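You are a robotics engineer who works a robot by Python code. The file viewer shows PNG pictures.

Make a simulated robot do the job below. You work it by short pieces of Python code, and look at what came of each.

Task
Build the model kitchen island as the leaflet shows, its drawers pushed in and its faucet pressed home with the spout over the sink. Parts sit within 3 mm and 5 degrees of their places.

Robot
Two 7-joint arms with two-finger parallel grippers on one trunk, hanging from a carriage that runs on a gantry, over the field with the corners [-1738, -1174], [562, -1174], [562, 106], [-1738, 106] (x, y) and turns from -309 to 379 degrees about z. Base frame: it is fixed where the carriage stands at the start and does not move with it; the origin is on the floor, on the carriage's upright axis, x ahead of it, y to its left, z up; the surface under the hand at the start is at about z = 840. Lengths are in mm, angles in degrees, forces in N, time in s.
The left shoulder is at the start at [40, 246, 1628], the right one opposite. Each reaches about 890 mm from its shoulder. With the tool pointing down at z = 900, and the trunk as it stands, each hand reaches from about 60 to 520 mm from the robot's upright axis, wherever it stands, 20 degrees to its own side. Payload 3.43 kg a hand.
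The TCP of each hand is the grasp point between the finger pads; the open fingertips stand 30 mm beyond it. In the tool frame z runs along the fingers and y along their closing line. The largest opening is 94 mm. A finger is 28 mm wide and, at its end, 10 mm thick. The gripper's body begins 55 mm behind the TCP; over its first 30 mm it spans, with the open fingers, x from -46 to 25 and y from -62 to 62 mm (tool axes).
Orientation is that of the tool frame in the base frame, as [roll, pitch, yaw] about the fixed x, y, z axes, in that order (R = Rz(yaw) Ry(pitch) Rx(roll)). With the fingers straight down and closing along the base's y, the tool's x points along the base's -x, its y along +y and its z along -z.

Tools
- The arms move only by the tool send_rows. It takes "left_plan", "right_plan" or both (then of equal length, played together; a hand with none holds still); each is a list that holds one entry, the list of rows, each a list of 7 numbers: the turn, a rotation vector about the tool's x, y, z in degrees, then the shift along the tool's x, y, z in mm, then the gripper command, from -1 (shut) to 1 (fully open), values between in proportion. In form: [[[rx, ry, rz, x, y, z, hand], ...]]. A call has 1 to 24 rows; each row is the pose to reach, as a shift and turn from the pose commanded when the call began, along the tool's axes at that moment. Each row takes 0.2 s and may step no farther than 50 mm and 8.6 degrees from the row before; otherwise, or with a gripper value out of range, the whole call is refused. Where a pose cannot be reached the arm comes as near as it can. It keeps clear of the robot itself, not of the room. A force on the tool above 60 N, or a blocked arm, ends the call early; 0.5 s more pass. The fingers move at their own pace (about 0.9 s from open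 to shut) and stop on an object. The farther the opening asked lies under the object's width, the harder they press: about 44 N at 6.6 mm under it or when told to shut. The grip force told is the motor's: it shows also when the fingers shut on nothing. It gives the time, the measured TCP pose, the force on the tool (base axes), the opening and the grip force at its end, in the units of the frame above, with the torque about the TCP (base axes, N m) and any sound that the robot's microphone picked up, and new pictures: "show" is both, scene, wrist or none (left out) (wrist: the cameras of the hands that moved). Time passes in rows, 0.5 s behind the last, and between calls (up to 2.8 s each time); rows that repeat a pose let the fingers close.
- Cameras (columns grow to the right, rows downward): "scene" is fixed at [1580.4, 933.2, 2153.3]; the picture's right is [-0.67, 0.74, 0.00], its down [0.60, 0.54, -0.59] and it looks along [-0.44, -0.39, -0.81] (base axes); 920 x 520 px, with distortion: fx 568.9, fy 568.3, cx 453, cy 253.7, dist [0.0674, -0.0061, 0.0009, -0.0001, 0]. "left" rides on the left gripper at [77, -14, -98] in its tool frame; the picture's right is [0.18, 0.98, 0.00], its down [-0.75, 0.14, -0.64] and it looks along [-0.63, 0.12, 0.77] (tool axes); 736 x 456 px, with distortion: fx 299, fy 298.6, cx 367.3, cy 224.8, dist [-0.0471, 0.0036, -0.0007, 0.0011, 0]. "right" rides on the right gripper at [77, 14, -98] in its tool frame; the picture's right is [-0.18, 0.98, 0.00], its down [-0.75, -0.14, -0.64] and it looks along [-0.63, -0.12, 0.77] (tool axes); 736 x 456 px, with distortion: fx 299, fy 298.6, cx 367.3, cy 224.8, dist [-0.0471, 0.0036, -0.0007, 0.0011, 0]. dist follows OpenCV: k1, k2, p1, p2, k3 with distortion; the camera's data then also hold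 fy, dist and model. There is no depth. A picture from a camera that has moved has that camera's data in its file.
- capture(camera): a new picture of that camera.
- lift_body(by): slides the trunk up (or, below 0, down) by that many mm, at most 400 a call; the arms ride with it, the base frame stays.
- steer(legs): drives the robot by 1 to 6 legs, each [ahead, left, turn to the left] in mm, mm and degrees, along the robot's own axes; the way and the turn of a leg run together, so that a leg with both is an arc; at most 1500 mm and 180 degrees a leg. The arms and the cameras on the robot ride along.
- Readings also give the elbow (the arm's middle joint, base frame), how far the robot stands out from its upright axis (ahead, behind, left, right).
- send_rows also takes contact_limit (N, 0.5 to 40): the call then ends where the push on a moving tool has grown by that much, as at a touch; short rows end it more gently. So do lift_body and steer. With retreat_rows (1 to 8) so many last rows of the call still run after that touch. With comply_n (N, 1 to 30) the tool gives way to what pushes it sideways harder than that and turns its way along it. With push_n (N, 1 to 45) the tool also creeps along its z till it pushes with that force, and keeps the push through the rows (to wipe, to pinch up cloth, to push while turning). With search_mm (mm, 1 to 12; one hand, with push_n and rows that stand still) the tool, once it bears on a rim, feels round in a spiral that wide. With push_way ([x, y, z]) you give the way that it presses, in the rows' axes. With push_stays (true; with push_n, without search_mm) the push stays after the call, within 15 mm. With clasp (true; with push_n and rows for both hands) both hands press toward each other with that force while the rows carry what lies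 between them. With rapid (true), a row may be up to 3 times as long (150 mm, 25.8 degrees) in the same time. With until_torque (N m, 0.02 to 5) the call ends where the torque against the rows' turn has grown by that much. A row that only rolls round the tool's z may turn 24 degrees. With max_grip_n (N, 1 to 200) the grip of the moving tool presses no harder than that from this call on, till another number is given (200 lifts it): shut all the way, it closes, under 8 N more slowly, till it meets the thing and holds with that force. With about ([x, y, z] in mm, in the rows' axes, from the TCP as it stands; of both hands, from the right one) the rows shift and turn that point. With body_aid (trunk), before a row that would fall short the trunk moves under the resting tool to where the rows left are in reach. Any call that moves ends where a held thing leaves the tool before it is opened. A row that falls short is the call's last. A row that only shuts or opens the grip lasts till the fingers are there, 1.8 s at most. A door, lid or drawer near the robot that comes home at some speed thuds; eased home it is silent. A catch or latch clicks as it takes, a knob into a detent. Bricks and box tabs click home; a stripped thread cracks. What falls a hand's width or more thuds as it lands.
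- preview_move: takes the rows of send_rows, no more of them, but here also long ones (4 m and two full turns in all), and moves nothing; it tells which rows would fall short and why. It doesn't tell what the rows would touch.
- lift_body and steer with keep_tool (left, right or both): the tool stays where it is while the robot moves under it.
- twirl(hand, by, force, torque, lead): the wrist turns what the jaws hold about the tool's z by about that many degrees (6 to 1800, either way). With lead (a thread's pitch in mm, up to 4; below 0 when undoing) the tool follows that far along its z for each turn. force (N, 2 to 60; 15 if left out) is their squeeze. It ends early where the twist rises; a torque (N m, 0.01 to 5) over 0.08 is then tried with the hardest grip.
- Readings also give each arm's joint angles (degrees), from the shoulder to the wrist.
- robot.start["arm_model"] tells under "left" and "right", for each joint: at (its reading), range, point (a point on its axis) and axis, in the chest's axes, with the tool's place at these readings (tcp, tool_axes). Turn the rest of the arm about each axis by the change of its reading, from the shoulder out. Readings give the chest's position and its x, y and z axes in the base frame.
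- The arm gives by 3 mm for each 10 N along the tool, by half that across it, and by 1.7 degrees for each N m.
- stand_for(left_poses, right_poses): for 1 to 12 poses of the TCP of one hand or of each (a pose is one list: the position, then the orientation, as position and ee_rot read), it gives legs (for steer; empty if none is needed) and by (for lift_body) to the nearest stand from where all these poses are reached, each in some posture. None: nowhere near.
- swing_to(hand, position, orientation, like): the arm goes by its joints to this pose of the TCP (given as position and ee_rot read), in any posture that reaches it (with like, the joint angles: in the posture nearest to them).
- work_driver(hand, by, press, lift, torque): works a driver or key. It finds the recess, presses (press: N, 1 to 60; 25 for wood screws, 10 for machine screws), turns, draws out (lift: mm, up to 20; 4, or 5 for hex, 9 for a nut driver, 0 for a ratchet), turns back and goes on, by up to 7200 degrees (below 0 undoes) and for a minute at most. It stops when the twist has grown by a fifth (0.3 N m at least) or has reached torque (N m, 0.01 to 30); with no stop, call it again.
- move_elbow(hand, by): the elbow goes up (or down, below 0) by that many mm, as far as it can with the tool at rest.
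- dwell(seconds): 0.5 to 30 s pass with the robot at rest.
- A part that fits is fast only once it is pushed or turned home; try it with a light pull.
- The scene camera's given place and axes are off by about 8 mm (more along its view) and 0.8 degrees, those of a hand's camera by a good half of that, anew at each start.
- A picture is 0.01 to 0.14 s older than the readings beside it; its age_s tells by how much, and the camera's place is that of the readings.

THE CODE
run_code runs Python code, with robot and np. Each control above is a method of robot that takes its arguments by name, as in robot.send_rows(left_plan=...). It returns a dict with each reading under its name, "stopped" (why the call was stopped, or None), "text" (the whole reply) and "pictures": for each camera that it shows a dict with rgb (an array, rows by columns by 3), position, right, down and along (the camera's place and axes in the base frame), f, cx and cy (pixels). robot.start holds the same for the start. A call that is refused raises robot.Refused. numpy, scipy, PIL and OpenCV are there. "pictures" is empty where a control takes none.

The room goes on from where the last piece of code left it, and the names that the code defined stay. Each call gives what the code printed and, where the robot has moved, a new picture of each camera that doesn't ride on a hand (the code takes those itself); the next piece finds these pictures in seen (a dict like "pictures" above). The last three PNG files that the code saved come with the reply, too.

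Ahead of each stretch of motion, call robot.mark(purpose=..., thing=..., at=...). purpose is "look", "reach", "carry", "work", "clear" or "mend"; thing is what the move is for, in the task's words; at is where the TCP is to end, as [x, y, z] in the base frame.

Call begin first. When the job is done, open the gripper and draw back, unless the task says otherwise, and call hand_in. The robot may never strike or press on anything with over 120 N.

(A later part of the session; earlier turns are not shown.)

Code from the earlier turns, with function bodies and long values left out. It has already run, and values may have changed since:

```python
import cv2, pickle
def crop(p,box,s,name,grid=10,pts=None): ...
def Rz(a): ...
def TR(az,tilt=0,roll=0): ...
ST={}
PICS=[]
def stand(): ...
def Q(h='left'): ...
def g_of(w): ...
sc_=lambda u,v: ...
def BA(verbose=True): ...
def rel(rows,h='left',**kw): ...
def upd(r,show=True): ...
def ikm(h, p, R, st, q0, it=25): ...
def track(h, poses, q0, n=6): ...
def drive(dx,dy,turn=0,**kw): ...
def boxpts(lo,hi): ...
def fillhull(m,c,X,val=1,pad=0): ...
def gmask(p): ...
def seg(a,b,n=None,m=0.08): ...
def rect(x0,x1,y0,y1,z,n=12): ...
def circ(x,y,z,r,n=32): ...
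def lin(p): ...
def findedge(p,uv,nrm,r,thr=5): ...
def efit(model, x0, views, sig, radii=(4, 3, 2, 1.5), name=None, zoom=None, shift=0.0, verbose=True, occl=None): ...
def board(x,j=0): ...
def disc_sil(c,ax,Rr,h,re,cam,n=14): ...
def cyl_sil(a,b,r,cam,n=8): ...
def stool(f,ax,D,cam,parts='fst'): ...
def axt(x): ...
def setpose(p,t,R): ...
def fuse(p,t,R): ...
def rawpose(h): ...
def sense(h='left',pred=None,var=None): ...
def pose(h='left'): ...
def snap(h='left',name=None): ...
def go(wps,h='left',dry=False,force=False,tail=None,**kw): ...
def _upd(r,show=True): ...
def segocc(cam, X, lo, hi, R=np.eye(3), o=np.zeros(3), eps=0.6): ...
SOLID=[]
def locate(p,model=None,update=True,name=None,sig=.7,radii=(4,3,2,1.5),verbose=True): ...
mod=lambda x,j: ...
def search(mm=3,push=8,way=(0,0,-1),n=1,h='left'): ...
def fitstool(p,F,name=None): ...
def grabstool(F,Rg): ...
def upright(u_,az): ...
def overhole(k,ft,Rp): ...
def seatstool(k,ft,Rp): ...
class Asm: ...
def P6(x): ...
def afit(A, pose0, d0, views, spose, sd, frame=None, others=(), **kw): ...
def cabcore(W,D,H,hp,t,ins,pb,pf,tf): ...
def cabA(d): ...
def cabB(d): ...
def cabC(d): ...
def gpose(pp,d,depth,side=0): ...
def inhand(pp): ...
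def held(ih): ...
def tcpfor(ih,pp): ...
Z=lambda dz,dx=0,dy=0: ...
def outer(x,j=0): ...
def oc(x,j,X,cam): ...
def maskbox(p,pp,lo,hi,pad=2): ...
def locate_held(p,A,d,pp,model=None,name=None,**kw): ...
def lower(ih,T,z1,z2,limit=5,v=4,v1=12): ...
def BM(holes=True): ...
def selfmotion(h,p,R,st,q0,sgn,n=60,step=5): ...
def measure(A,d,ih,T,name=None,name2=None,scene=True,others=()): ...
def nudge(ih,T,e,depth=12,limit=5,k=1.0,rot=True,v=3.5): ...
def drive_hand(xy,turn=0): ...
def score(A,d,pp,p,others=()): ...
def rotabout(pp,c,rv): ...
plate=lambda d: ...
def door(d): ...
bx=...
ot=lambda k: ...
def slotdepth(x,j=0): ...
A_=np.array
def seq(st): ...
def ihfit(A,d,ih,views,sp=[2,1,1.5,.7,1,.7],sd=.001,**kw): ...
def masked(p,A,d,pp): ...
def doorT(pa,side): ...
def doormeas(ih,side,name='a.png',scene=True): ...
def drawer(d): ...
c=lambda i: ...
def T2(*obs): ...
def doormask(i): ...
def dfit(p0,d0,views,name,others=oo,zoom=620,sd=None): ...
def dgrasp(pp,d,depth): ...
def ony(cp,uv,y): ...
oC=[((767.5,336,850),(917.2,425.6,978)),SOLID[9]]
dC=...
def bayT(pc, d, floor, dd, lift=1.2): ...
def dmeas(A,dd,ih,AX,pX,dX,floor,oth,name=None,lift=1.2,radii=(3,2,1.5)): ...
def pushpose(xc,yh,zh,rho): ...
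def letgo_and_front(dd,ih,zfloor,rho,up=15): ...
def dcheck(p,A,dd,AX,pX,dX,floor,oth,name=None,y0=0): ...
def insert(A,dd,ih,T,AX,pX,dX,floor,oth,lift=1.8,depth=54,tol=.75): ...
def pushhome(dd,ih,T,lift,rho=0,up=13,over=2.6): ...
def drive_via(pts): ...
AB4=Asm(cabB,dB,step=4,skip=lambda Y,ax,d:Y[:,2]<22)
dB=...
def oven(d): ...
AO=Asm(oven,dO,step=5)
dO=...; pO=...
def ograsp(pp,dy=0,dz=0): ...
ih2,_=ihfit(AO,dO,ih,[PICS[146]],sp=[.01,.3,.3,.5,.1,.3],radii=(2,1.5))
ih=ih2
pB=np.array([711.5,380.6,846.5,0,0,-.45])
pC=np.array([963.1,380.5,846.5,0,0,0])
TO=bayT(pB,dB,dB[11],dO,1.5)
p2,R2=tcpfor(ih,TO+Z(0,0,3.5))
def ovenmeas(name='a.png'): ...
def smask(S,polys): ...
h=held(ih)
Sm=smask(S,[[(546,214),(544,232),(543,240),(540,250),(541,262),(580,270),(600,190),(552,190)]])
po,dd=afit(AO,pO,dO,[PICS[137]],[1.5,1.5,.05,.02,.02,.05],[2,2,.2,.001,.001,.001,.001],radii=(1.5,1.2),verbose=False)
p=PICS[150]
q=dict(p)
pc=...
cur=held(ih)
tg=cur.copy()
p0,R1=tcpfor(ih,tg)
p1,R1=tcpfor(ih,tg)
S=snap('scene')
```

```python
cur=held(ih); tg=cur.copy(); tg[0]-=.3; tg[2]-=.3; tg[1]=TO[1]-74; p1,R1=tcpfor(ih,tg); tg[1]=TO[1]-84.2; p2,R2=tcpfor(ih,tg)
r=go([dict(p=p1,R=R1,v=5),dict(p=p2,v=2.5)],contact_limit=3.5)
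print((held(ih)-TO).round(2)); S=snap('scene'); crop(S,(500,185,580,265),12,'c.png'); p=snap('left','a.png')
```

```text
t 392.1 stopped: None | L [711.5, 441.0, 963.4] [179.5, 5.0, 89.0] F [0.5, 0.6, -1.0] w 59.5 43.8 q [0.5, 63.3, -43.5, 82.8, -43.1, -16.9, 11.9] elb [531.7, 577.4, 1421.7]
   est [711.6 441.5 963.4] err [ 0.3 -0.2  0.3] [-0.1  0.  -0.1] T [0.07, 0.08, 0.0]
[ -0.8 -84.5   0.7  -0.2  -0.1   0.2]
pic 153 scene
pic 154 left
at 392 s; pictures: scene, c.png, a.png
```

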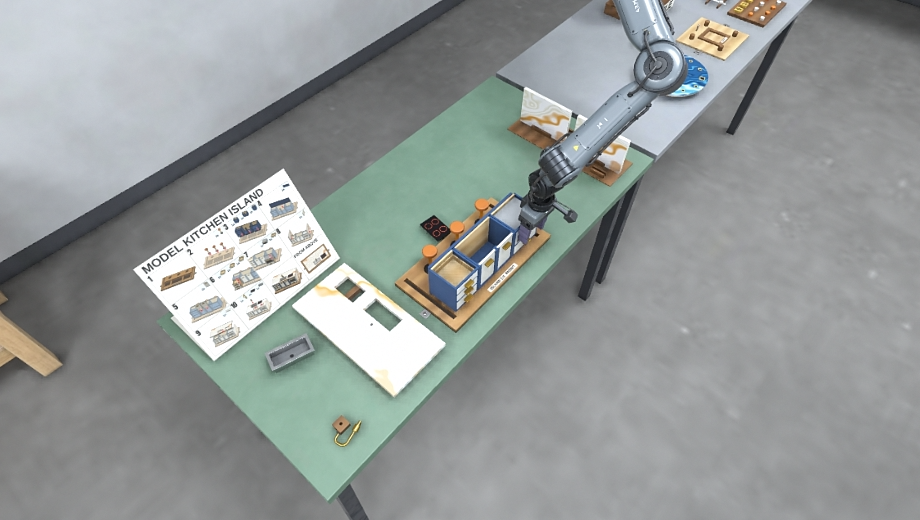

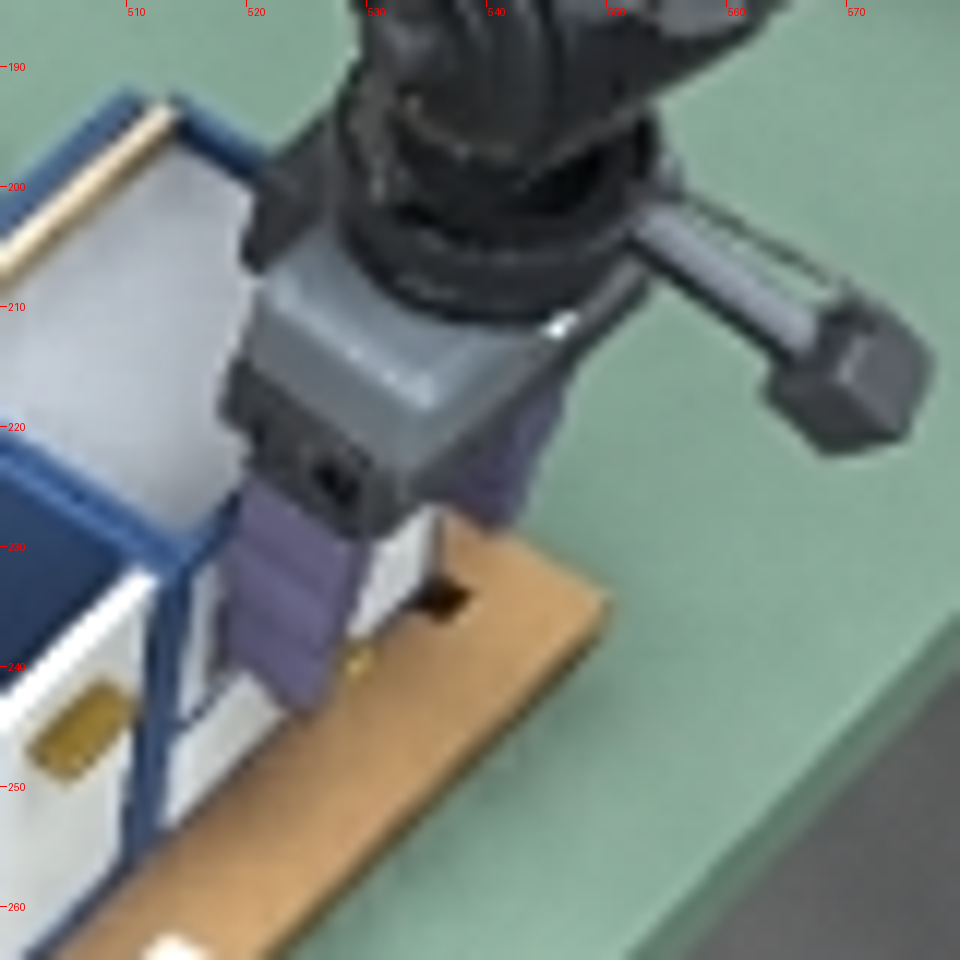

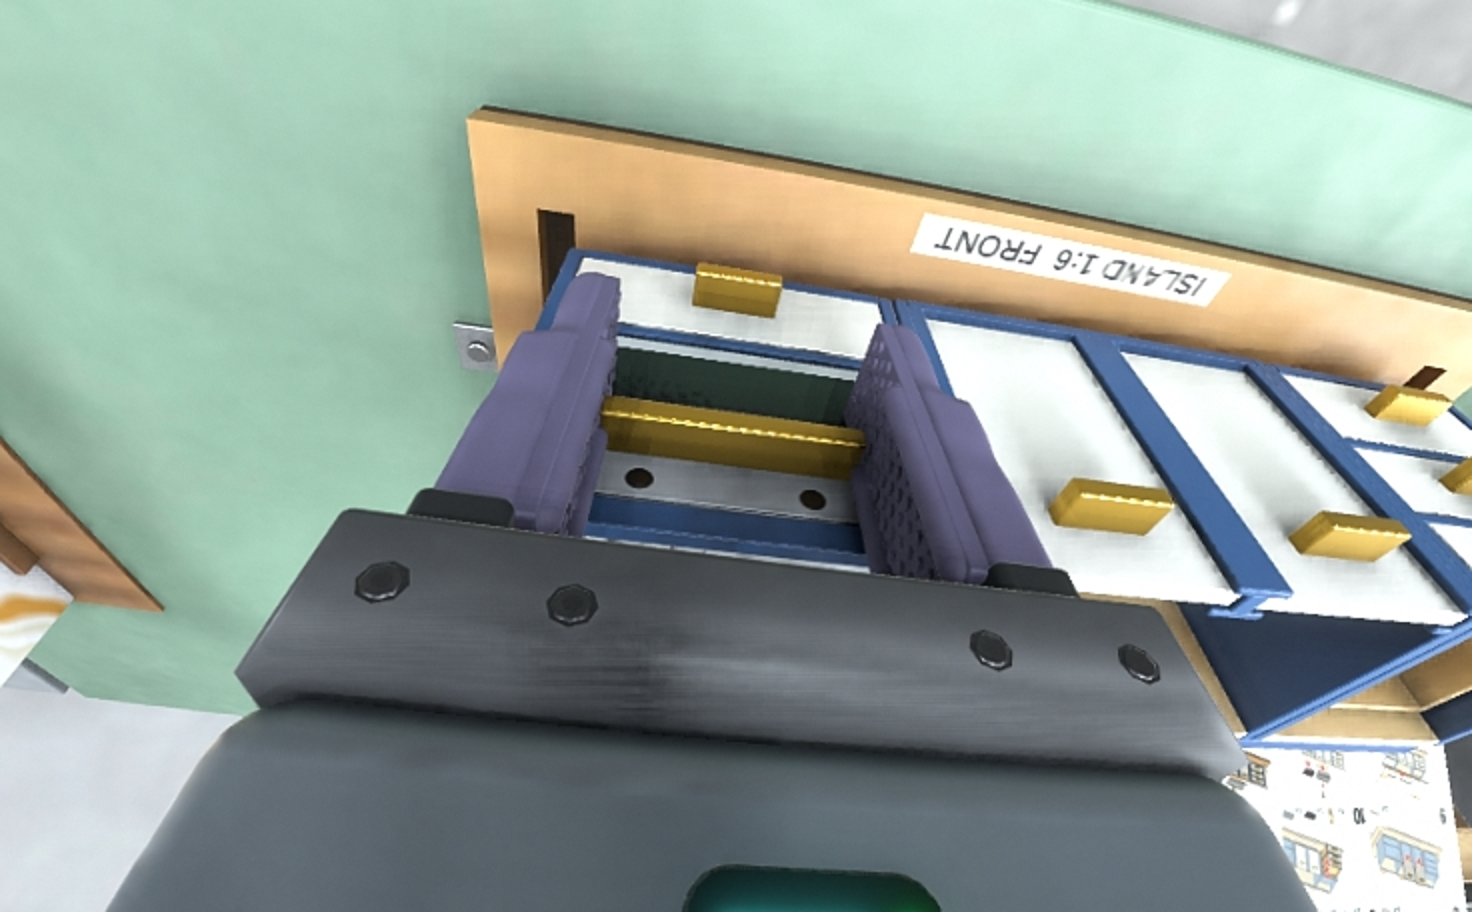

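```python
robot.mark(purpose='clear',thing='oven',at=[711,465,1025])
t,R=pose()
r=go([dict(p=t,g=g_of(70),n=1.8),dict(p=t+[0,18,2],v=12),dict(p=[711,462,1025],R=TR(85),g=g_of(40))])
p=snap('left','a.png')
q0=Q('left'); print(q0,stand())
for hd in (-19,-35,-50,-65):
  for dist,ang in ((330,0),(330,20),(330,40),(400,10),(400,30)):
    sh=Rz(hd)@A_([40,246,0.]); rel_=sh[:2]+dist*A_([np.cos(np.radians(ang)),np.sin(np.radians(ang))])
    if 345-rel_[1]>106 or 1015-rel_[0]>562: continue
    st=(265-rel_[0],345-rel_[1],hd,1595)
    P=[(A_([265,345,1025.]),TR(a),st) for a in (85,0,-90)]+[(A_([265,345,990.]),TR(-90),st),(A_([265,345,1140.]),TR(-90),st)]
    q,e=ikm('left',P[0][0],P[0][1],st,q0); w,out=track('left',P,q,n=5); print(hd,dist,ang,rel_.round(0),round(w,1),out[2][0].round(0),out[3][0].round(0))
```

```text
t 393.9 stopped: None | L [711.5, 461.5, 1024.0] [-180.0, -0.1, 84.9] F [0.4, 0.1, 0.1] w 40.3 0.0 q [-0.5, 72.6, -41.9, 94.4, -48.9, -20.5, 17.1] elb [539.0, 599.2, 1474.4]
   est [ 710.8  462.2 1024.4] err [-0.2  0.2 -0.6] [ 0.1  0.  -0. ] T [0.01, 0.02, 0.0]
pic 155 left
[ -0.5  72.6 -41.9  94.4 -48.9 -20.5  17.1] (296.5, 87.2, np.float64(-18.808194146410667), 1594.7)
-19 400 10 [512. 289.] 21.3 [  53.   57. -100.   76.  -44.   -9. -144.] [  68.   71.  -98.   99.  -63.  -11. -135.]
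-19 400 30 [464. 420.] 17.0 [  45.   70. -100.   77.  -36.   -4. -154.] [  29.   88.  -64.  100.  -56.   -7. -152.]
-35 330 20 [484. 291.] 29.1 [  24.   77.  -83.   91.  -31.  -12. -139.] [  -2.  100.  -48.  115.  -39.  -10. -129.]
-35 400 10 [568. 248.] 25.2 [  41.   68.  -91.   77.  -40.   -6. -139.] [  43.   85.  -75.  100.  -59.   -9. -133.]
-35 400 30 [520. 379.] 25.7 [  22.   79.  -85.   78.  -28.    0. -146.] [ -12.  106.  -50.  103.  -27.    4. -135.]
-50 330 20 [524. 240.] 28.1 [   5.   83.  -75.   92.  -20.   -9. -129.] [  -2.  108.  -67.  116.  -21.   -6. -120.]
-50 330 40 [467. 340.] 27.7 [  -8.   86.  -82.   92.   -0.   -6. -130.] [ -15.  112.  -81.  116.    6.   -4. -127.]
-50 400 30 [561. 327.] 36.6 [   0.   84.  -77.   80.  -13.    4. -132.] [  -9.  110.  -72.  104.   -8.    6. -125.]
-65 330 40 [493. 280.] 28.2 [ -16.   85.  -88.   92.   14.   -7. -117.] [ -21.  109.  -93.  116.   23.   -6. -119.]
-65 400 30 [586. 268.] 36.8 [ -11.   85.  -85.   80.    5.    5. -115.] [ -13.  110.  -89.  104.   12.    6. -113.]
at 394 s; pictures: scene, a.png
```

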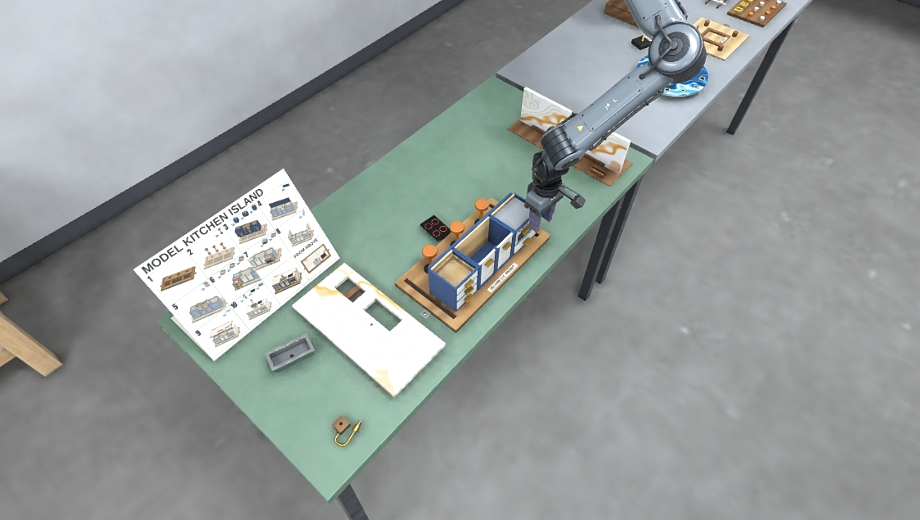

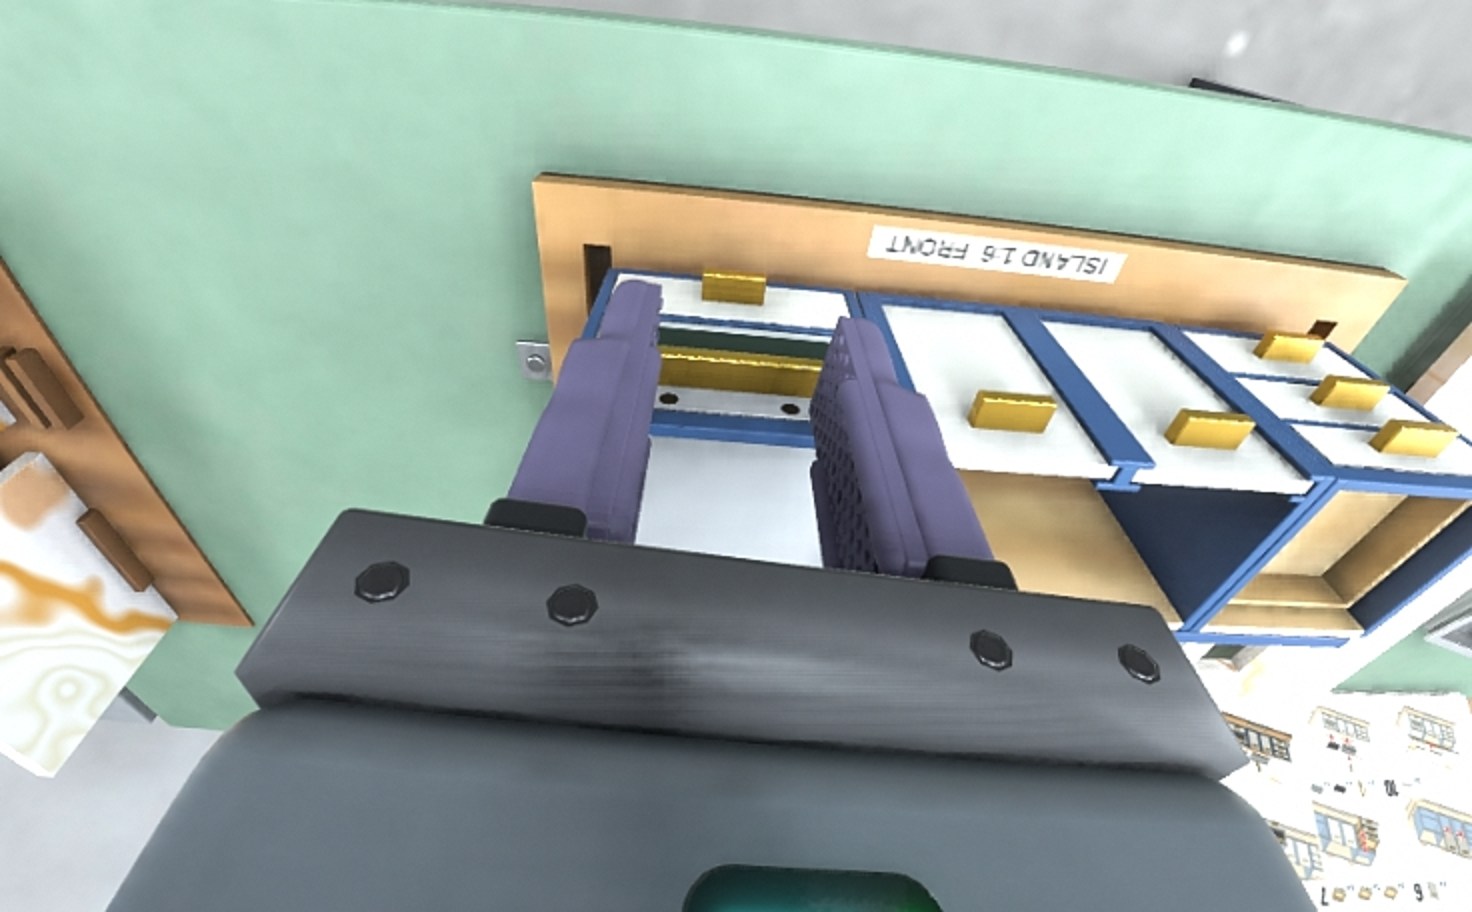

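```python
robot.mark(purpose='reach',thing='end panel',at=[265.5,343,986])
s=stand(); drive(265.5-555-s[0],343-330-s[1],-26)
t,R=pose(); print(t)
r=go([dict(p=[258,260,1028],R=TR(-15),g=g_of(30)),dict(p=[265.5,340,1022],R=TR(-85)),dict(p=[265.5,343,1014],R=TR(-90))])
p=snap('left','a.png')
dS=np.array([183,11.5,131.8]); AS=Asm(plate,dS,step=5)
pp,dd=afit(AS,[265.6,376.8,845,0,0,90],dS,[p],[2,2,1,.5,.1,.5],.001,others=[bx['s1'],((250,335,845),(282,420,857))],name='b.png',radii=(4,3,2,1.5),zoom=900)
```

```text
t 397.4 stopped: None | L [241.3, 171.3, 1023.6] [-180.0, -0.1, 58.1] F [-0.2, -0.1, -0.2] w 40.3 0.0 q [-0.5, 72.6, -41.9, 94.4, -49.0, -20.4, 17.1] elb [149.9, 374.7, 1473.7]
   stand [-296.3   23.8  -45.7 1595.1]
[ 241.6  171.8 1023.8]
t 402.7 stopped: None | L [265.8, 343.9, 1014.4] [-179.9, 0.4, -89.8] F [0.1, 0.1, 0.6] w 30.2 0.1 q [-6.5, 85.4, -58.9, 83.8, -24.6, 0.9, -137.2] elb [155.3, 394.9, 1538.0]
   est [ 266.3  343.7 1014.6] err [0.8 0.7 0.6] [ 0.3 -0.1  0.2] T [-0.02, -0.01, -0.02]
pic 156 left
fit [266.05, 375.41, 847.2, -0.07, -0.07, 90.01, 183.0, 11.5, 131.8]
sd  [0.14, 0.18, 1.38, 0.1, 0.09, 0.06, 0.0, 0.0, 0.0]
views [(70, 0.2, [0.0, -0.0, 0.0])]
at 403 s; pictures: scene, a.png, b.png
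```

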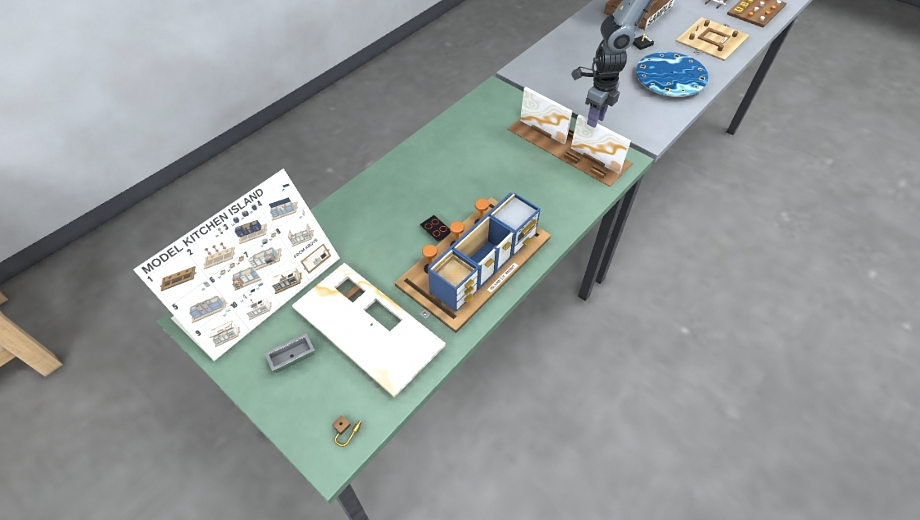

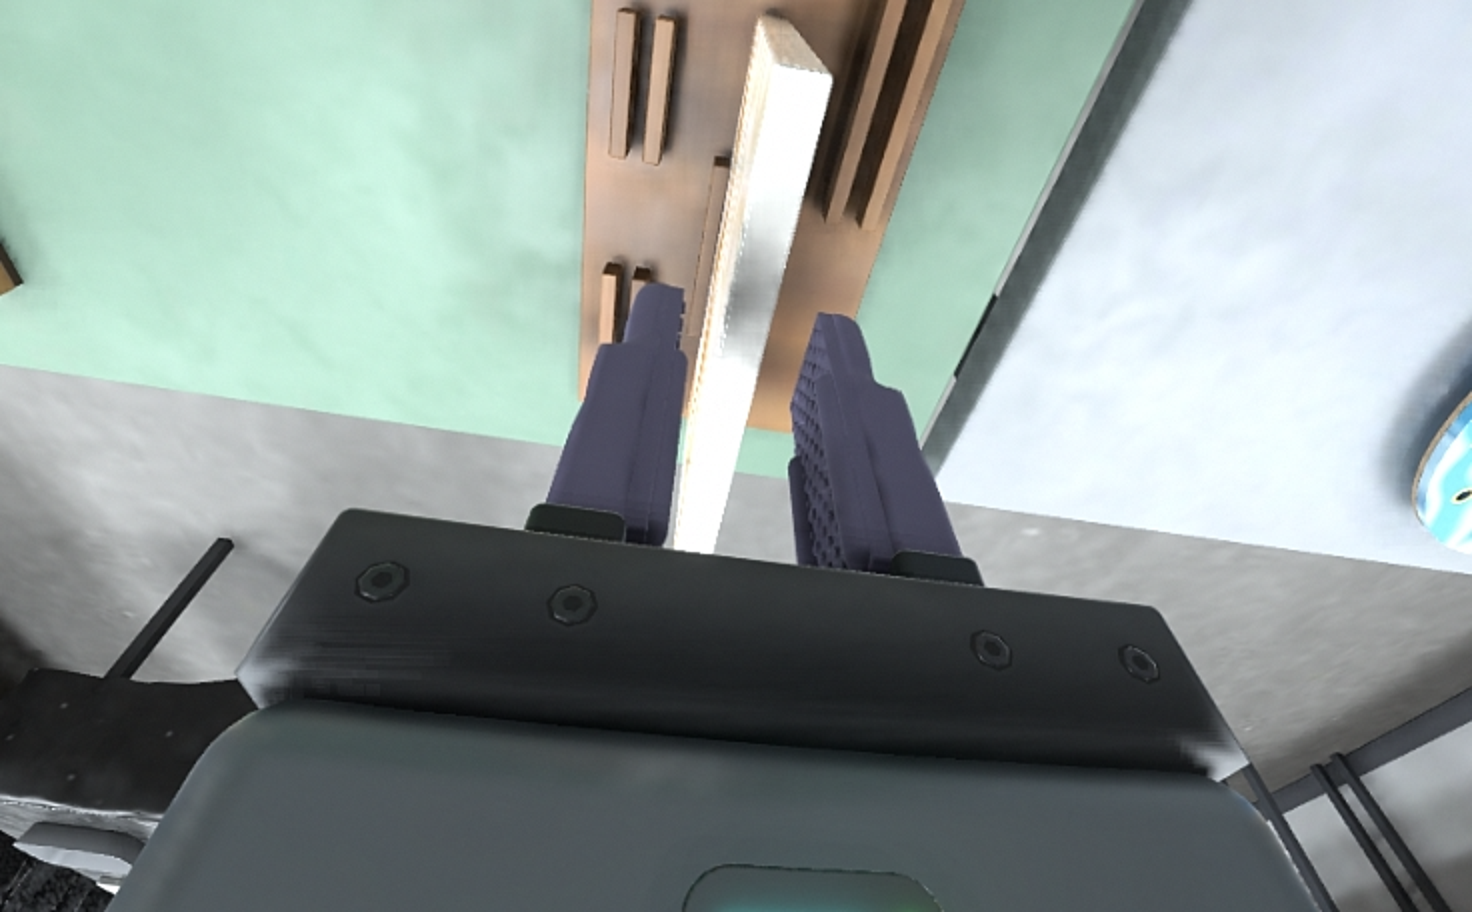

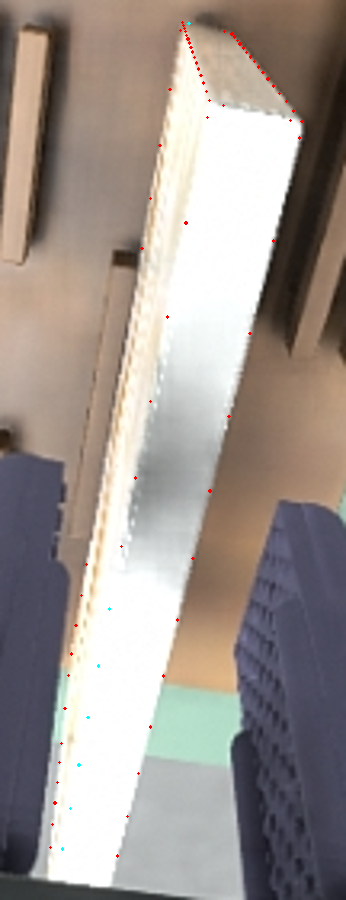

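```python
r=go([dict(p=[266.1,342.5,986],R=TR(-90),v=10)],contact_limit=6)
assert not r['stopped']
rel([[0,0,0,0,0,0,-1]]); assert 9<ST['left_gripper_width']<13
p=snap('left')
pp,dd=afit(AS,[266,375.4,845,0,0,90],dS,[p],[2,2,.5,.5,.1,.5],.001,others=[bx['s1'],((250,335,845),(282,420,857))],radii=(4,3,2,1.5)); ih=inhand(pp); print(ih[0])
robot.mark(purpose='carry',thing='end panel',at=[649.6,305,987])
t,R=pose()
r=go([dict(p=t+[0,0,30],v=12)])
assert not r['stopped']
drive_hand((618,305))
p=snap('left','a.png'); S=snap('scene'); crop(S,(470,130,590,260),8,'c.png')
```

```text
t 404.4 stopped: None | L [266.5, 341.3, 986.5] [179.6, -0.1, -90.3] F [-1.5, -0.3, -0.5] w 30.2 0.0 q [-5.0, 80.0, -58.7, 77.6, -26.0, 1.5, -140.9] elb [149.9, 390.2, 1506.0]
   est [266.2 341.7 986.4] err [ 0.1 -0.8  0.4] [-0.1  0.4 -0.3] T [0.01, -0.03, -0.05]
t 405.4 stopped: None | L [266.0, 341.7, 986.4] [-180.0, -0.5, -90.4] F [0.2, 0.0, 0.4] w 11.5 44.3 q [-5.4, 80.2, -58.8, 77.9, -25.0, 1.5, -140.8] elb [147.5, 390.9, 1506.8]
    left_mean force : [-0.08, 0.01, 0.01]
   T [0.02, 0.02, 0.03]
pic 157 left
fit [267.25, 375.1, 844.97, 0.11, 0.02, 89.18, 183.0, 11.5, 131.8]
sd  [0.43, 0.14, 0.48, 0.08, 0.08, 0.3, 0.0, 0.0, 0.0]
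views [(45, 0.17, [0.0, -0.0, -0.0])]
[-35.   -0.7 140.9]
t 406.5 stopped: None | L [264.8, 339.9, 1016.6] [179.9, -0.4, -90.4] F [0.2, -0.1, -1.2] w 11.5 43.7 q [-6.6, 85.7, -58.7, 84.2, -24.3, 1.5, -137.5] elb [153.3, 396.6, 1541.9]
   est [ 265.9  340.8 1016.4] err [-0.5 -0.5  0.2] [ 0.1  0.1 -0. ] T [-0.05, -0.01, 0.0]
   new stand [ 54.3 -12.5]
t 409.1 stopped: None | L [622.0, 307.7, 1016.0] [179.8, -0.4, -90.4] F [-0.1, 0.3, -1.9] w 11.5 44.4 q [-6.7, 85.7, -58.8, 84.1, -24.3, 1.4, -137.5] elb [512.8, 360.8, 1542.5]
   stand [  59.8   -7.8  -45.8 1595.2]
pic 158 left
pic 159 scene
at 409 s; pictures: scene, a.png, c.png
```

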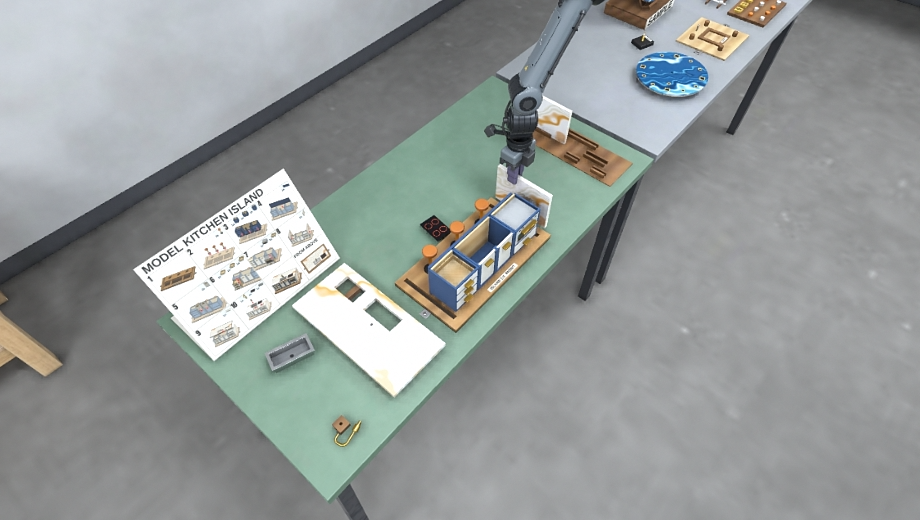

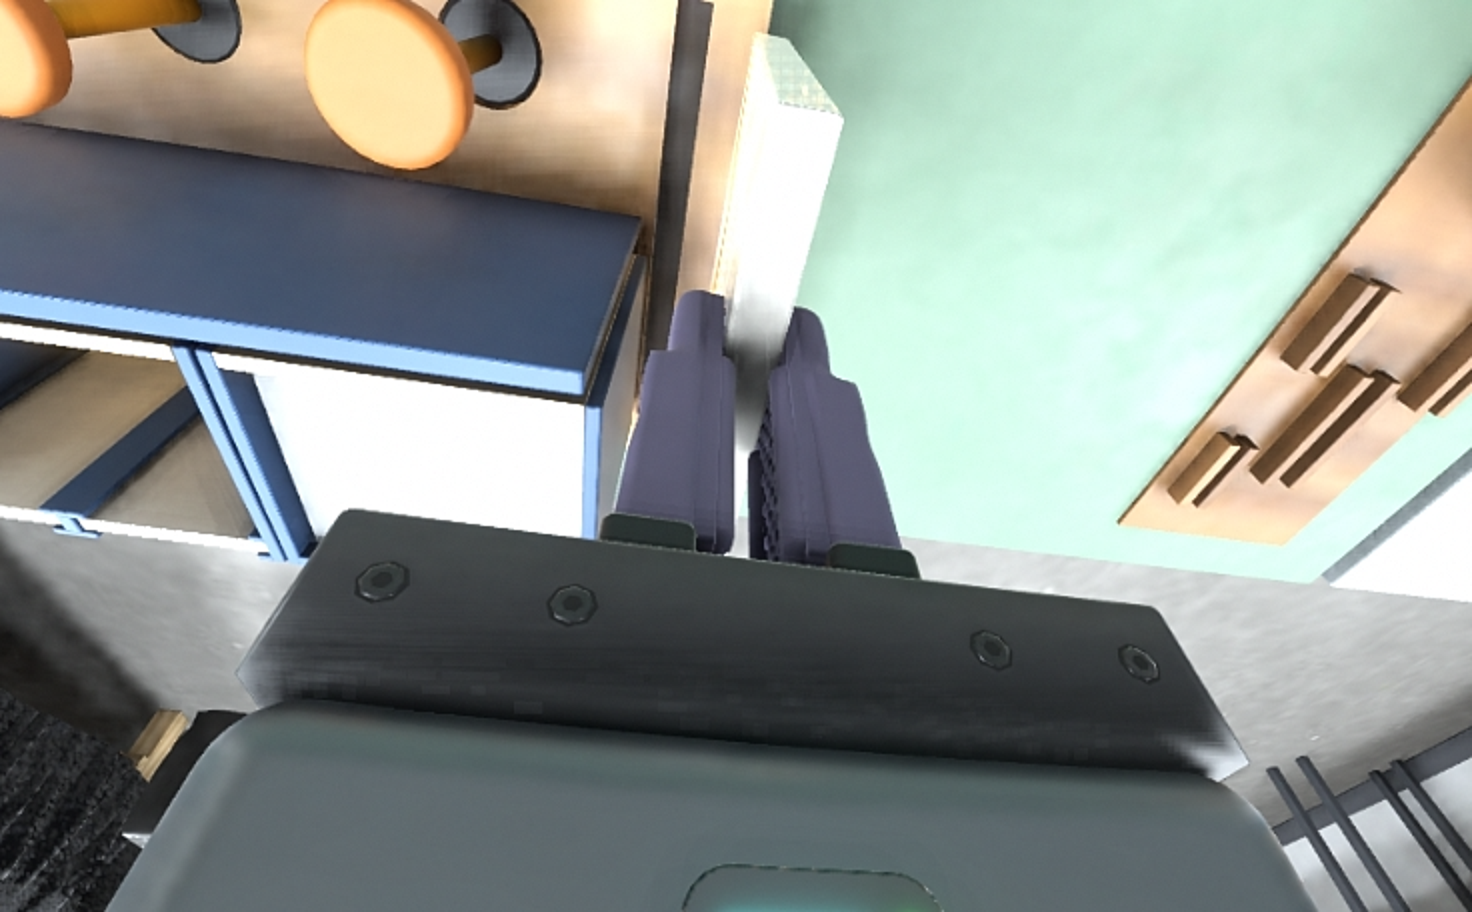

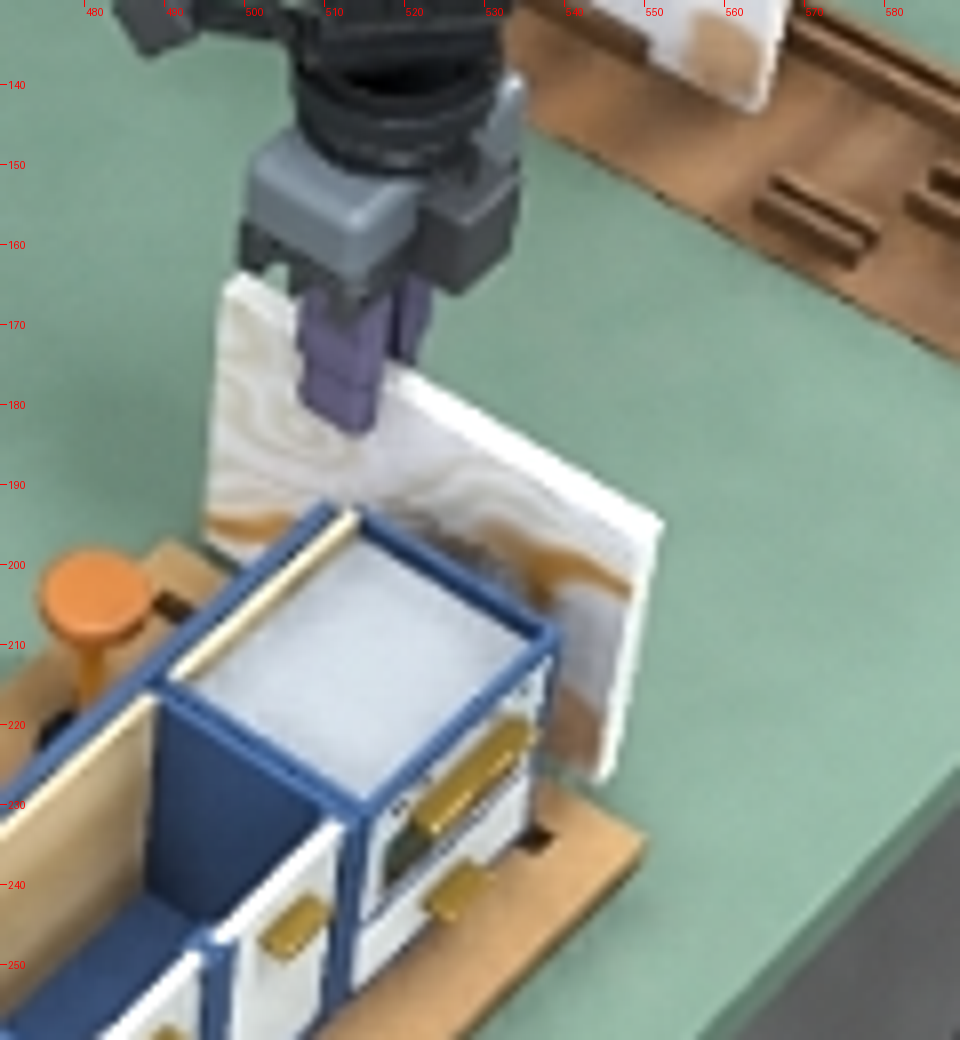

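```python
p=PICS[158]; S=PICS[159]; t,R=pose()
Sm=smask(S,[[(500,150),(500,168),(506,171),(506,183),(517,186),(518,177),(524,176),(536,160),(536,140)],[(490,206),(511,189),(540,208),(538,224),(520,260)]])
ihS0=(np.array([-34,0,141.]),TR(-90).T@Rz(90))
ih,dd=ihfit(AS,dS,ihS0,[p,PICS[157],Sm],sp=[1,1,1,.5,.3,.2],sd=[.7,.2,.01],radii=(3,2,1.5),name='a.png',shift=.0); print(ih[0],held(ih))
x=locate_held(p,AS,dS,held(ih),name='b.png'); print(held(ih))
```

```text
fit [622.67, 341.87, 873.38, 0.03, 0.19, 89.63, 183.3, 11.33, 131.8]
sd  [0.2, 0.2, 0.65, 0.07, 0.07, 0.12, 0.36, 0.1, 0.01]
views [(36, 0.12, [0.0, -0.0, 0.0]), (48, 0.15, [-0.0, 0.0, -0.0]), (76, 0.24, [0.0, 0.0, -0.0])]
[-34.8  -0.3 142. ] [622.7 341.9 873.4   0.    0.2  89.6]
fit [-0.43, -0.27, -2.35, -0.01, 0.0, 0.03]
sd  [0.17, 0.24, 0.33, 0.06, 0.06, 0.05]
views [(71, 0.22, [-0.0, -0.0, -0.0])]
[623.1 342.2 875.7   0.    0.2  89.6]
at 409 s; pictures: a.png, b.png
```

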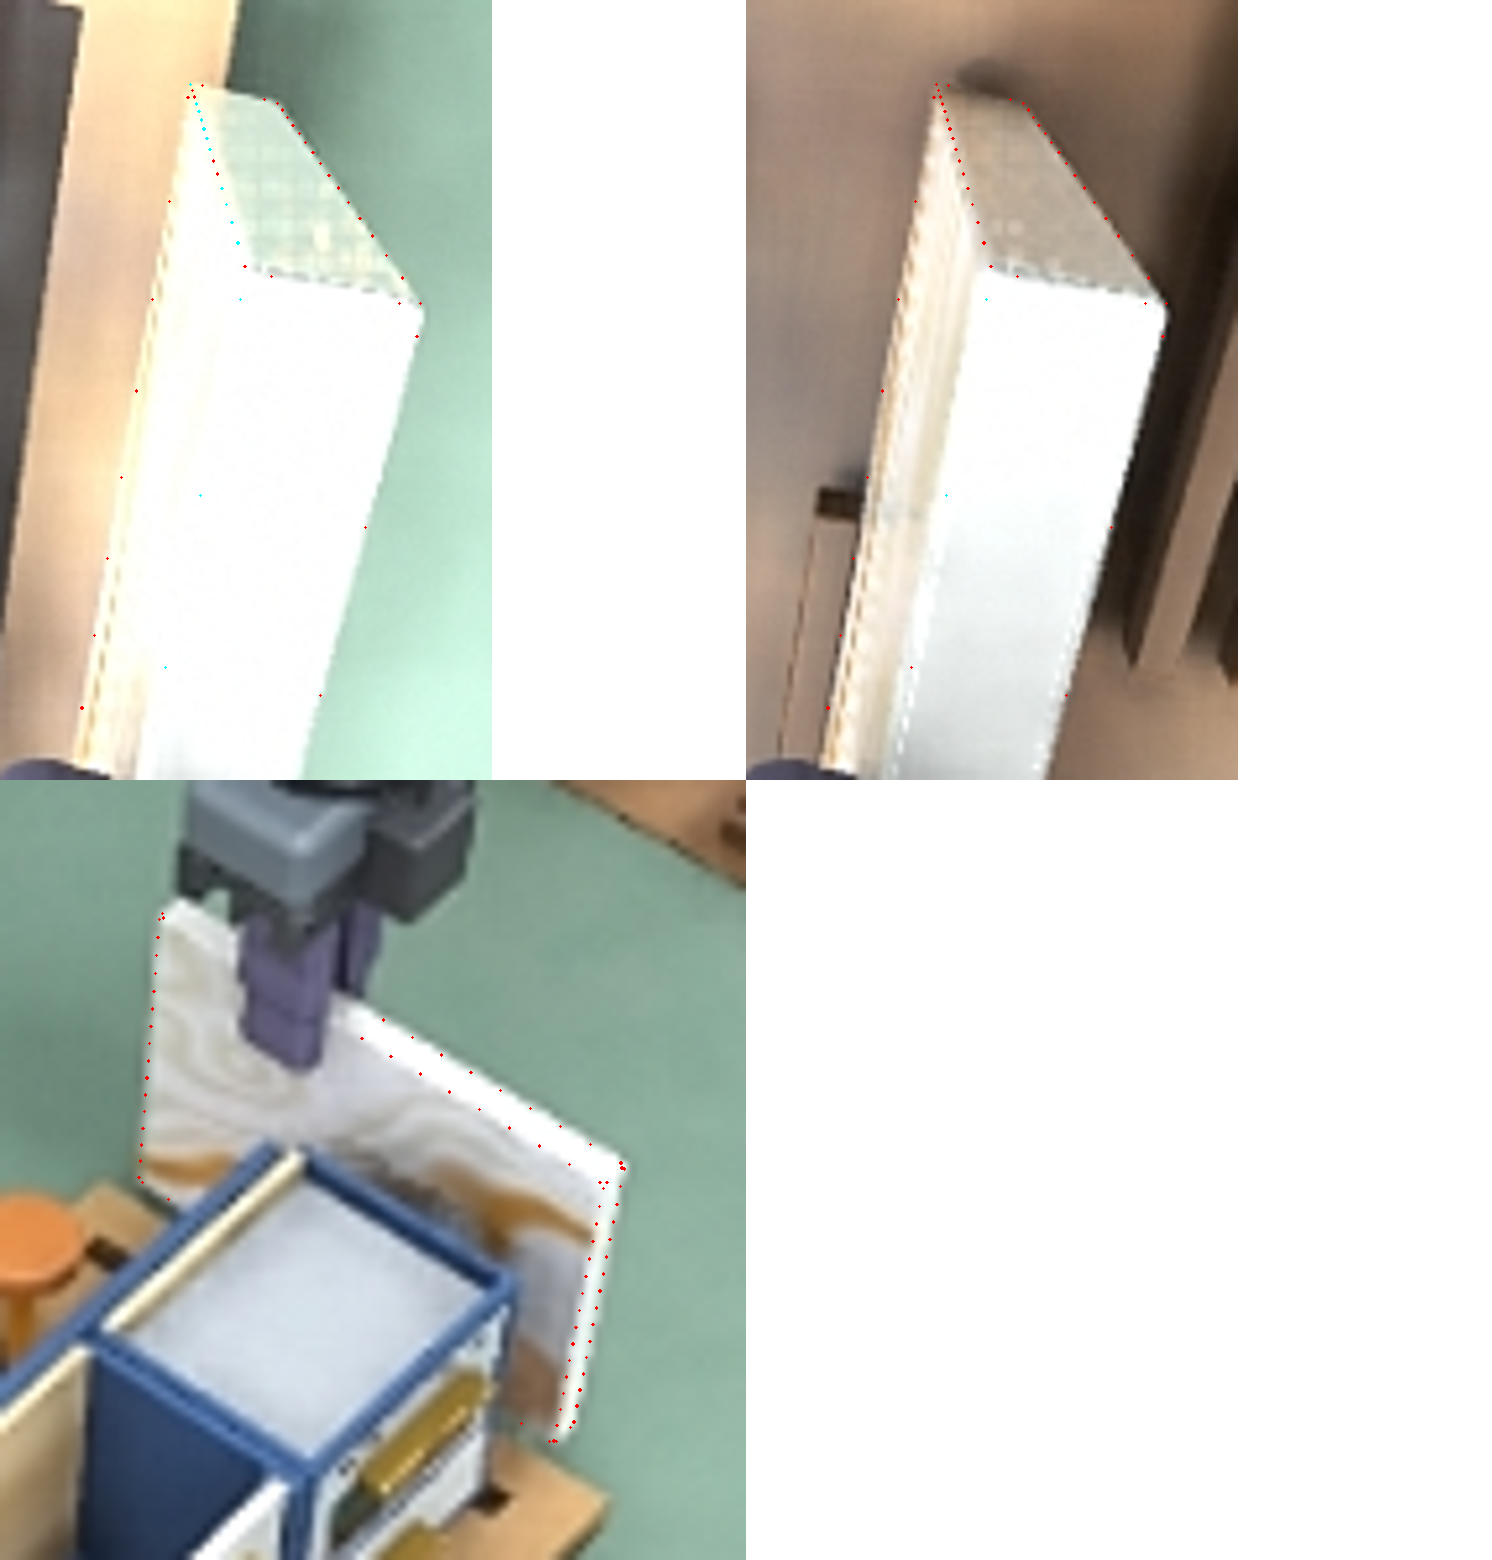

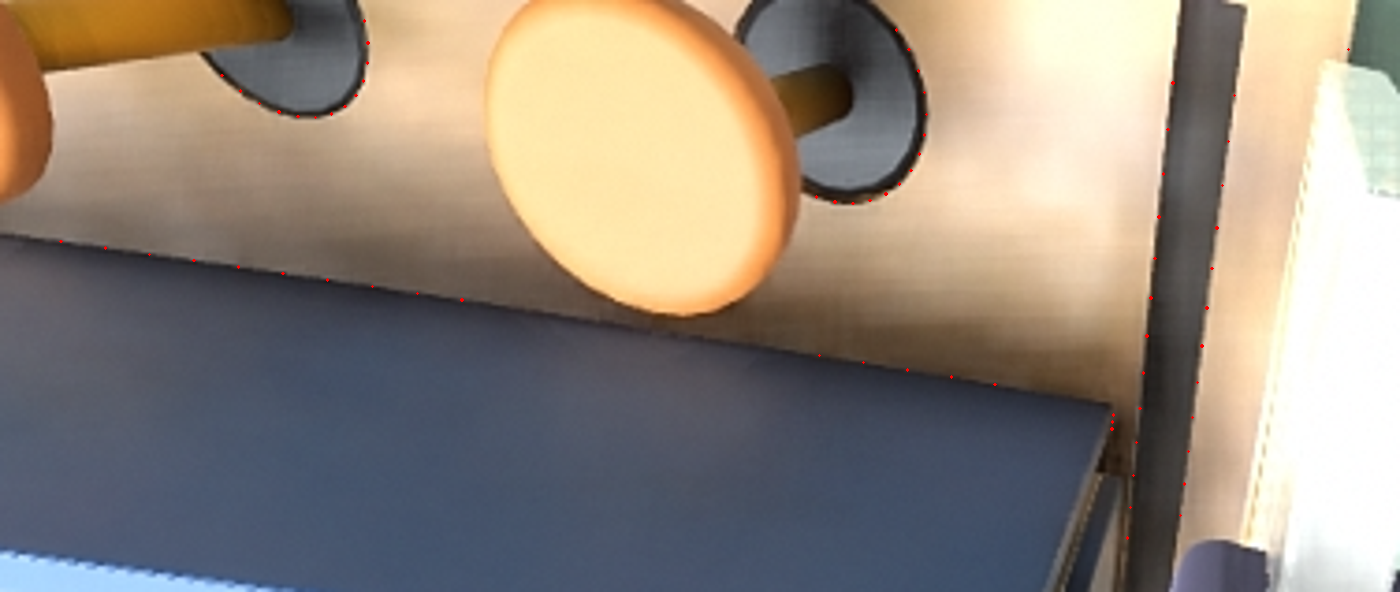

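```python
TS1=np.array([649.55,338.15,855.7,0,0,90.])
p1,R1=tcpfor(ih,TS1+Z(8,-7)); p2,R2=tcpfor(ih,TS1+Z(3.5,-.6))
r=go([dict(p=p1,R=R1,v=9),dict(p=p2,v=3)],contact_limit=4)
def smeas(ih,T,name='a.png'):
    p=snap('left'); ihn,_=ihfit(AS,dS,ih,[p],sp=[.5,.5,.1,.3,.2,.1],radii=(2,1.5),verbose=False)
    locate_held(p,AS,dS,held(ihn),verbose=True); e=held(ihn)-T
    h=held(ihn); o,Rh=P6(h); print('HAND',e.round(2).tolist(),'near',(o+Rh@[-91.5,0,0]-T[:3]-[0,-91.5,0]).round(2),'far',(o+Rh@[91.5,0,0]-T[:3]-[0,91.5,0]).round(2))
    crop(p,(320,0,440,170),8,name,grid=0); return ihn,e
ih,e=smeas(ih,TS1)
```

```text
t 411.2 stopped: None | L [649.5, 304.5, 998.2] [-179.8, -0.3, -89.8] F [0.6, 0.6, -2.7] w 11.5 44.2 q [-2.6, 80.1, -57.1, 75.5, -29.5, 2.8, -141.8] elb [508.9, 356.5, 1509.7]
   est [650.  304.1 998.2] err [ 0.9  0.2 -3.1] [-0.1 -0.4  0.2] T [-0.11, 0.02, 0.0]
pic 160 left
fit [-0.18, -0.34, -1.92, -0.01, 0.0, 0.07]
sd  [0.18, 0.22, 0.32, 0.06, 0.06, 0.06]
views [(52, 0.2, [-0.0, -0.0, -0.0])]
HAND [1.33, 0.34, 2.26, -0.31, 0.0, 0.02] near [1.4 0.3 2.3] far [1.3 0.3 2.2]
at 411 s; pictures: scene, a.png
```

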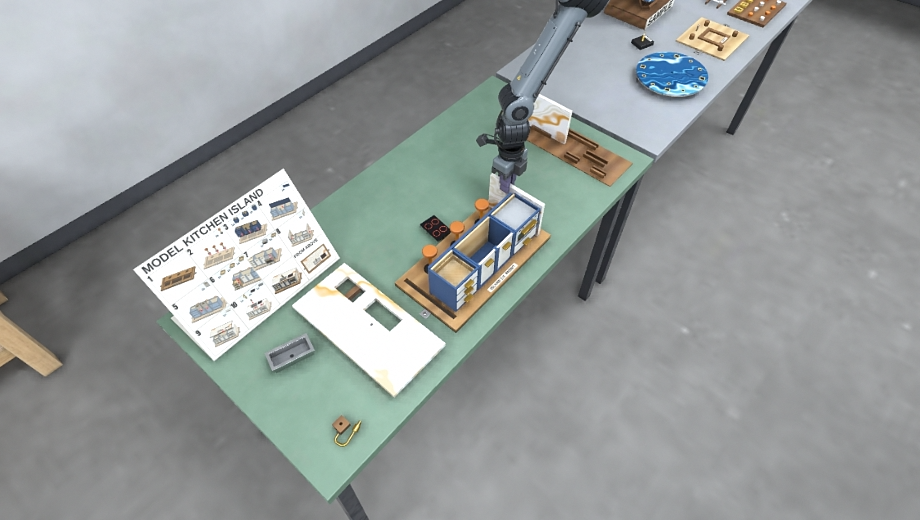

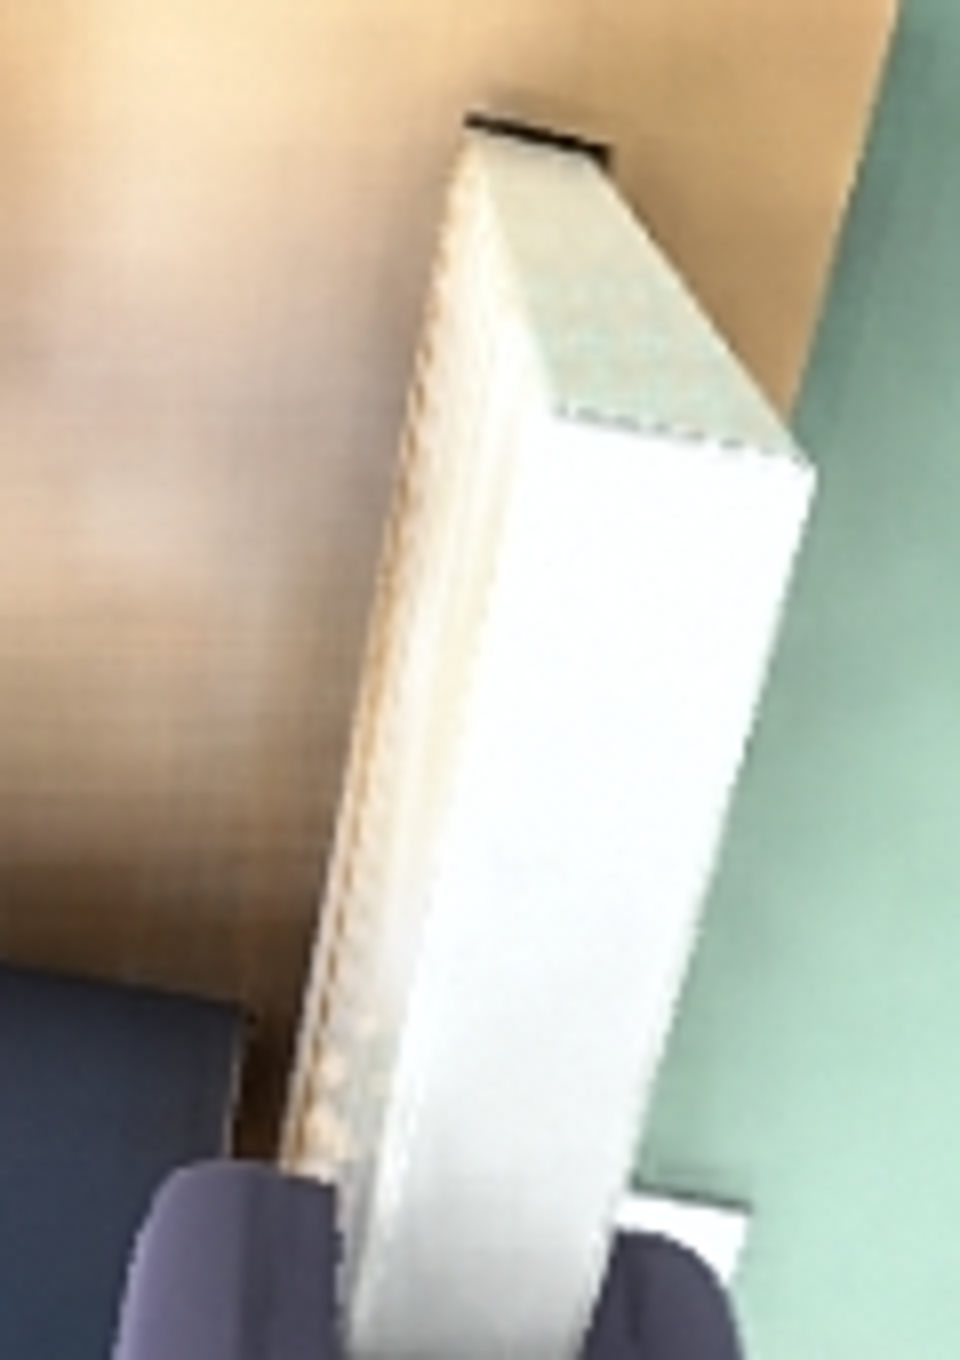

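```python
r,e=nudge(ih,TS1,[1.0,0.35],depth=11.5,limit=5,v=2.5,rot=False)
ih,e=smeas(ih,TS1)
```

```text
t 413.8 stopped: stopped in row 9 (left hand): the force on the tool changed by as much as was asked; the commanded pose now lies on the row's line, as far along as the tool got | L [648.2, 304.6, 988.0] [179.9, -0.6, -90.0] F [1.9, -1.3, -2.4] w 11.5 44.4 q [-2.2, 78.4, -57.3, 73.3, -29.5, 3.2, -143.0] elb [507.2, 353.2, 1498.6]
   est [648.5 305.1 987.8] err [-0.7  1.   1.4] [-0.2  0.3 -0.1] T [-0.14, -0.19, 0.0]
   held-target [-0.9, 0.42, -10.23, -0.05, 0.25, -0.11]
pic 161 left
fit [-0.91, 0.19, -1.82, -0.0, 0.03, 0.04]
sd  [0.18, 0.19, 0.31, 0.06, 0.06, 0.06]
views [(54, 0.22, [-0.0, 0.0, -0.0])]
HAND [0.72, 1.11, -8.43, 0.07, -0.05, -1.19] near [-1.2  1.1 -8.5] far [ 2.6  1.1 -8.3]
at 414 s; pictures: scene, a.png
```

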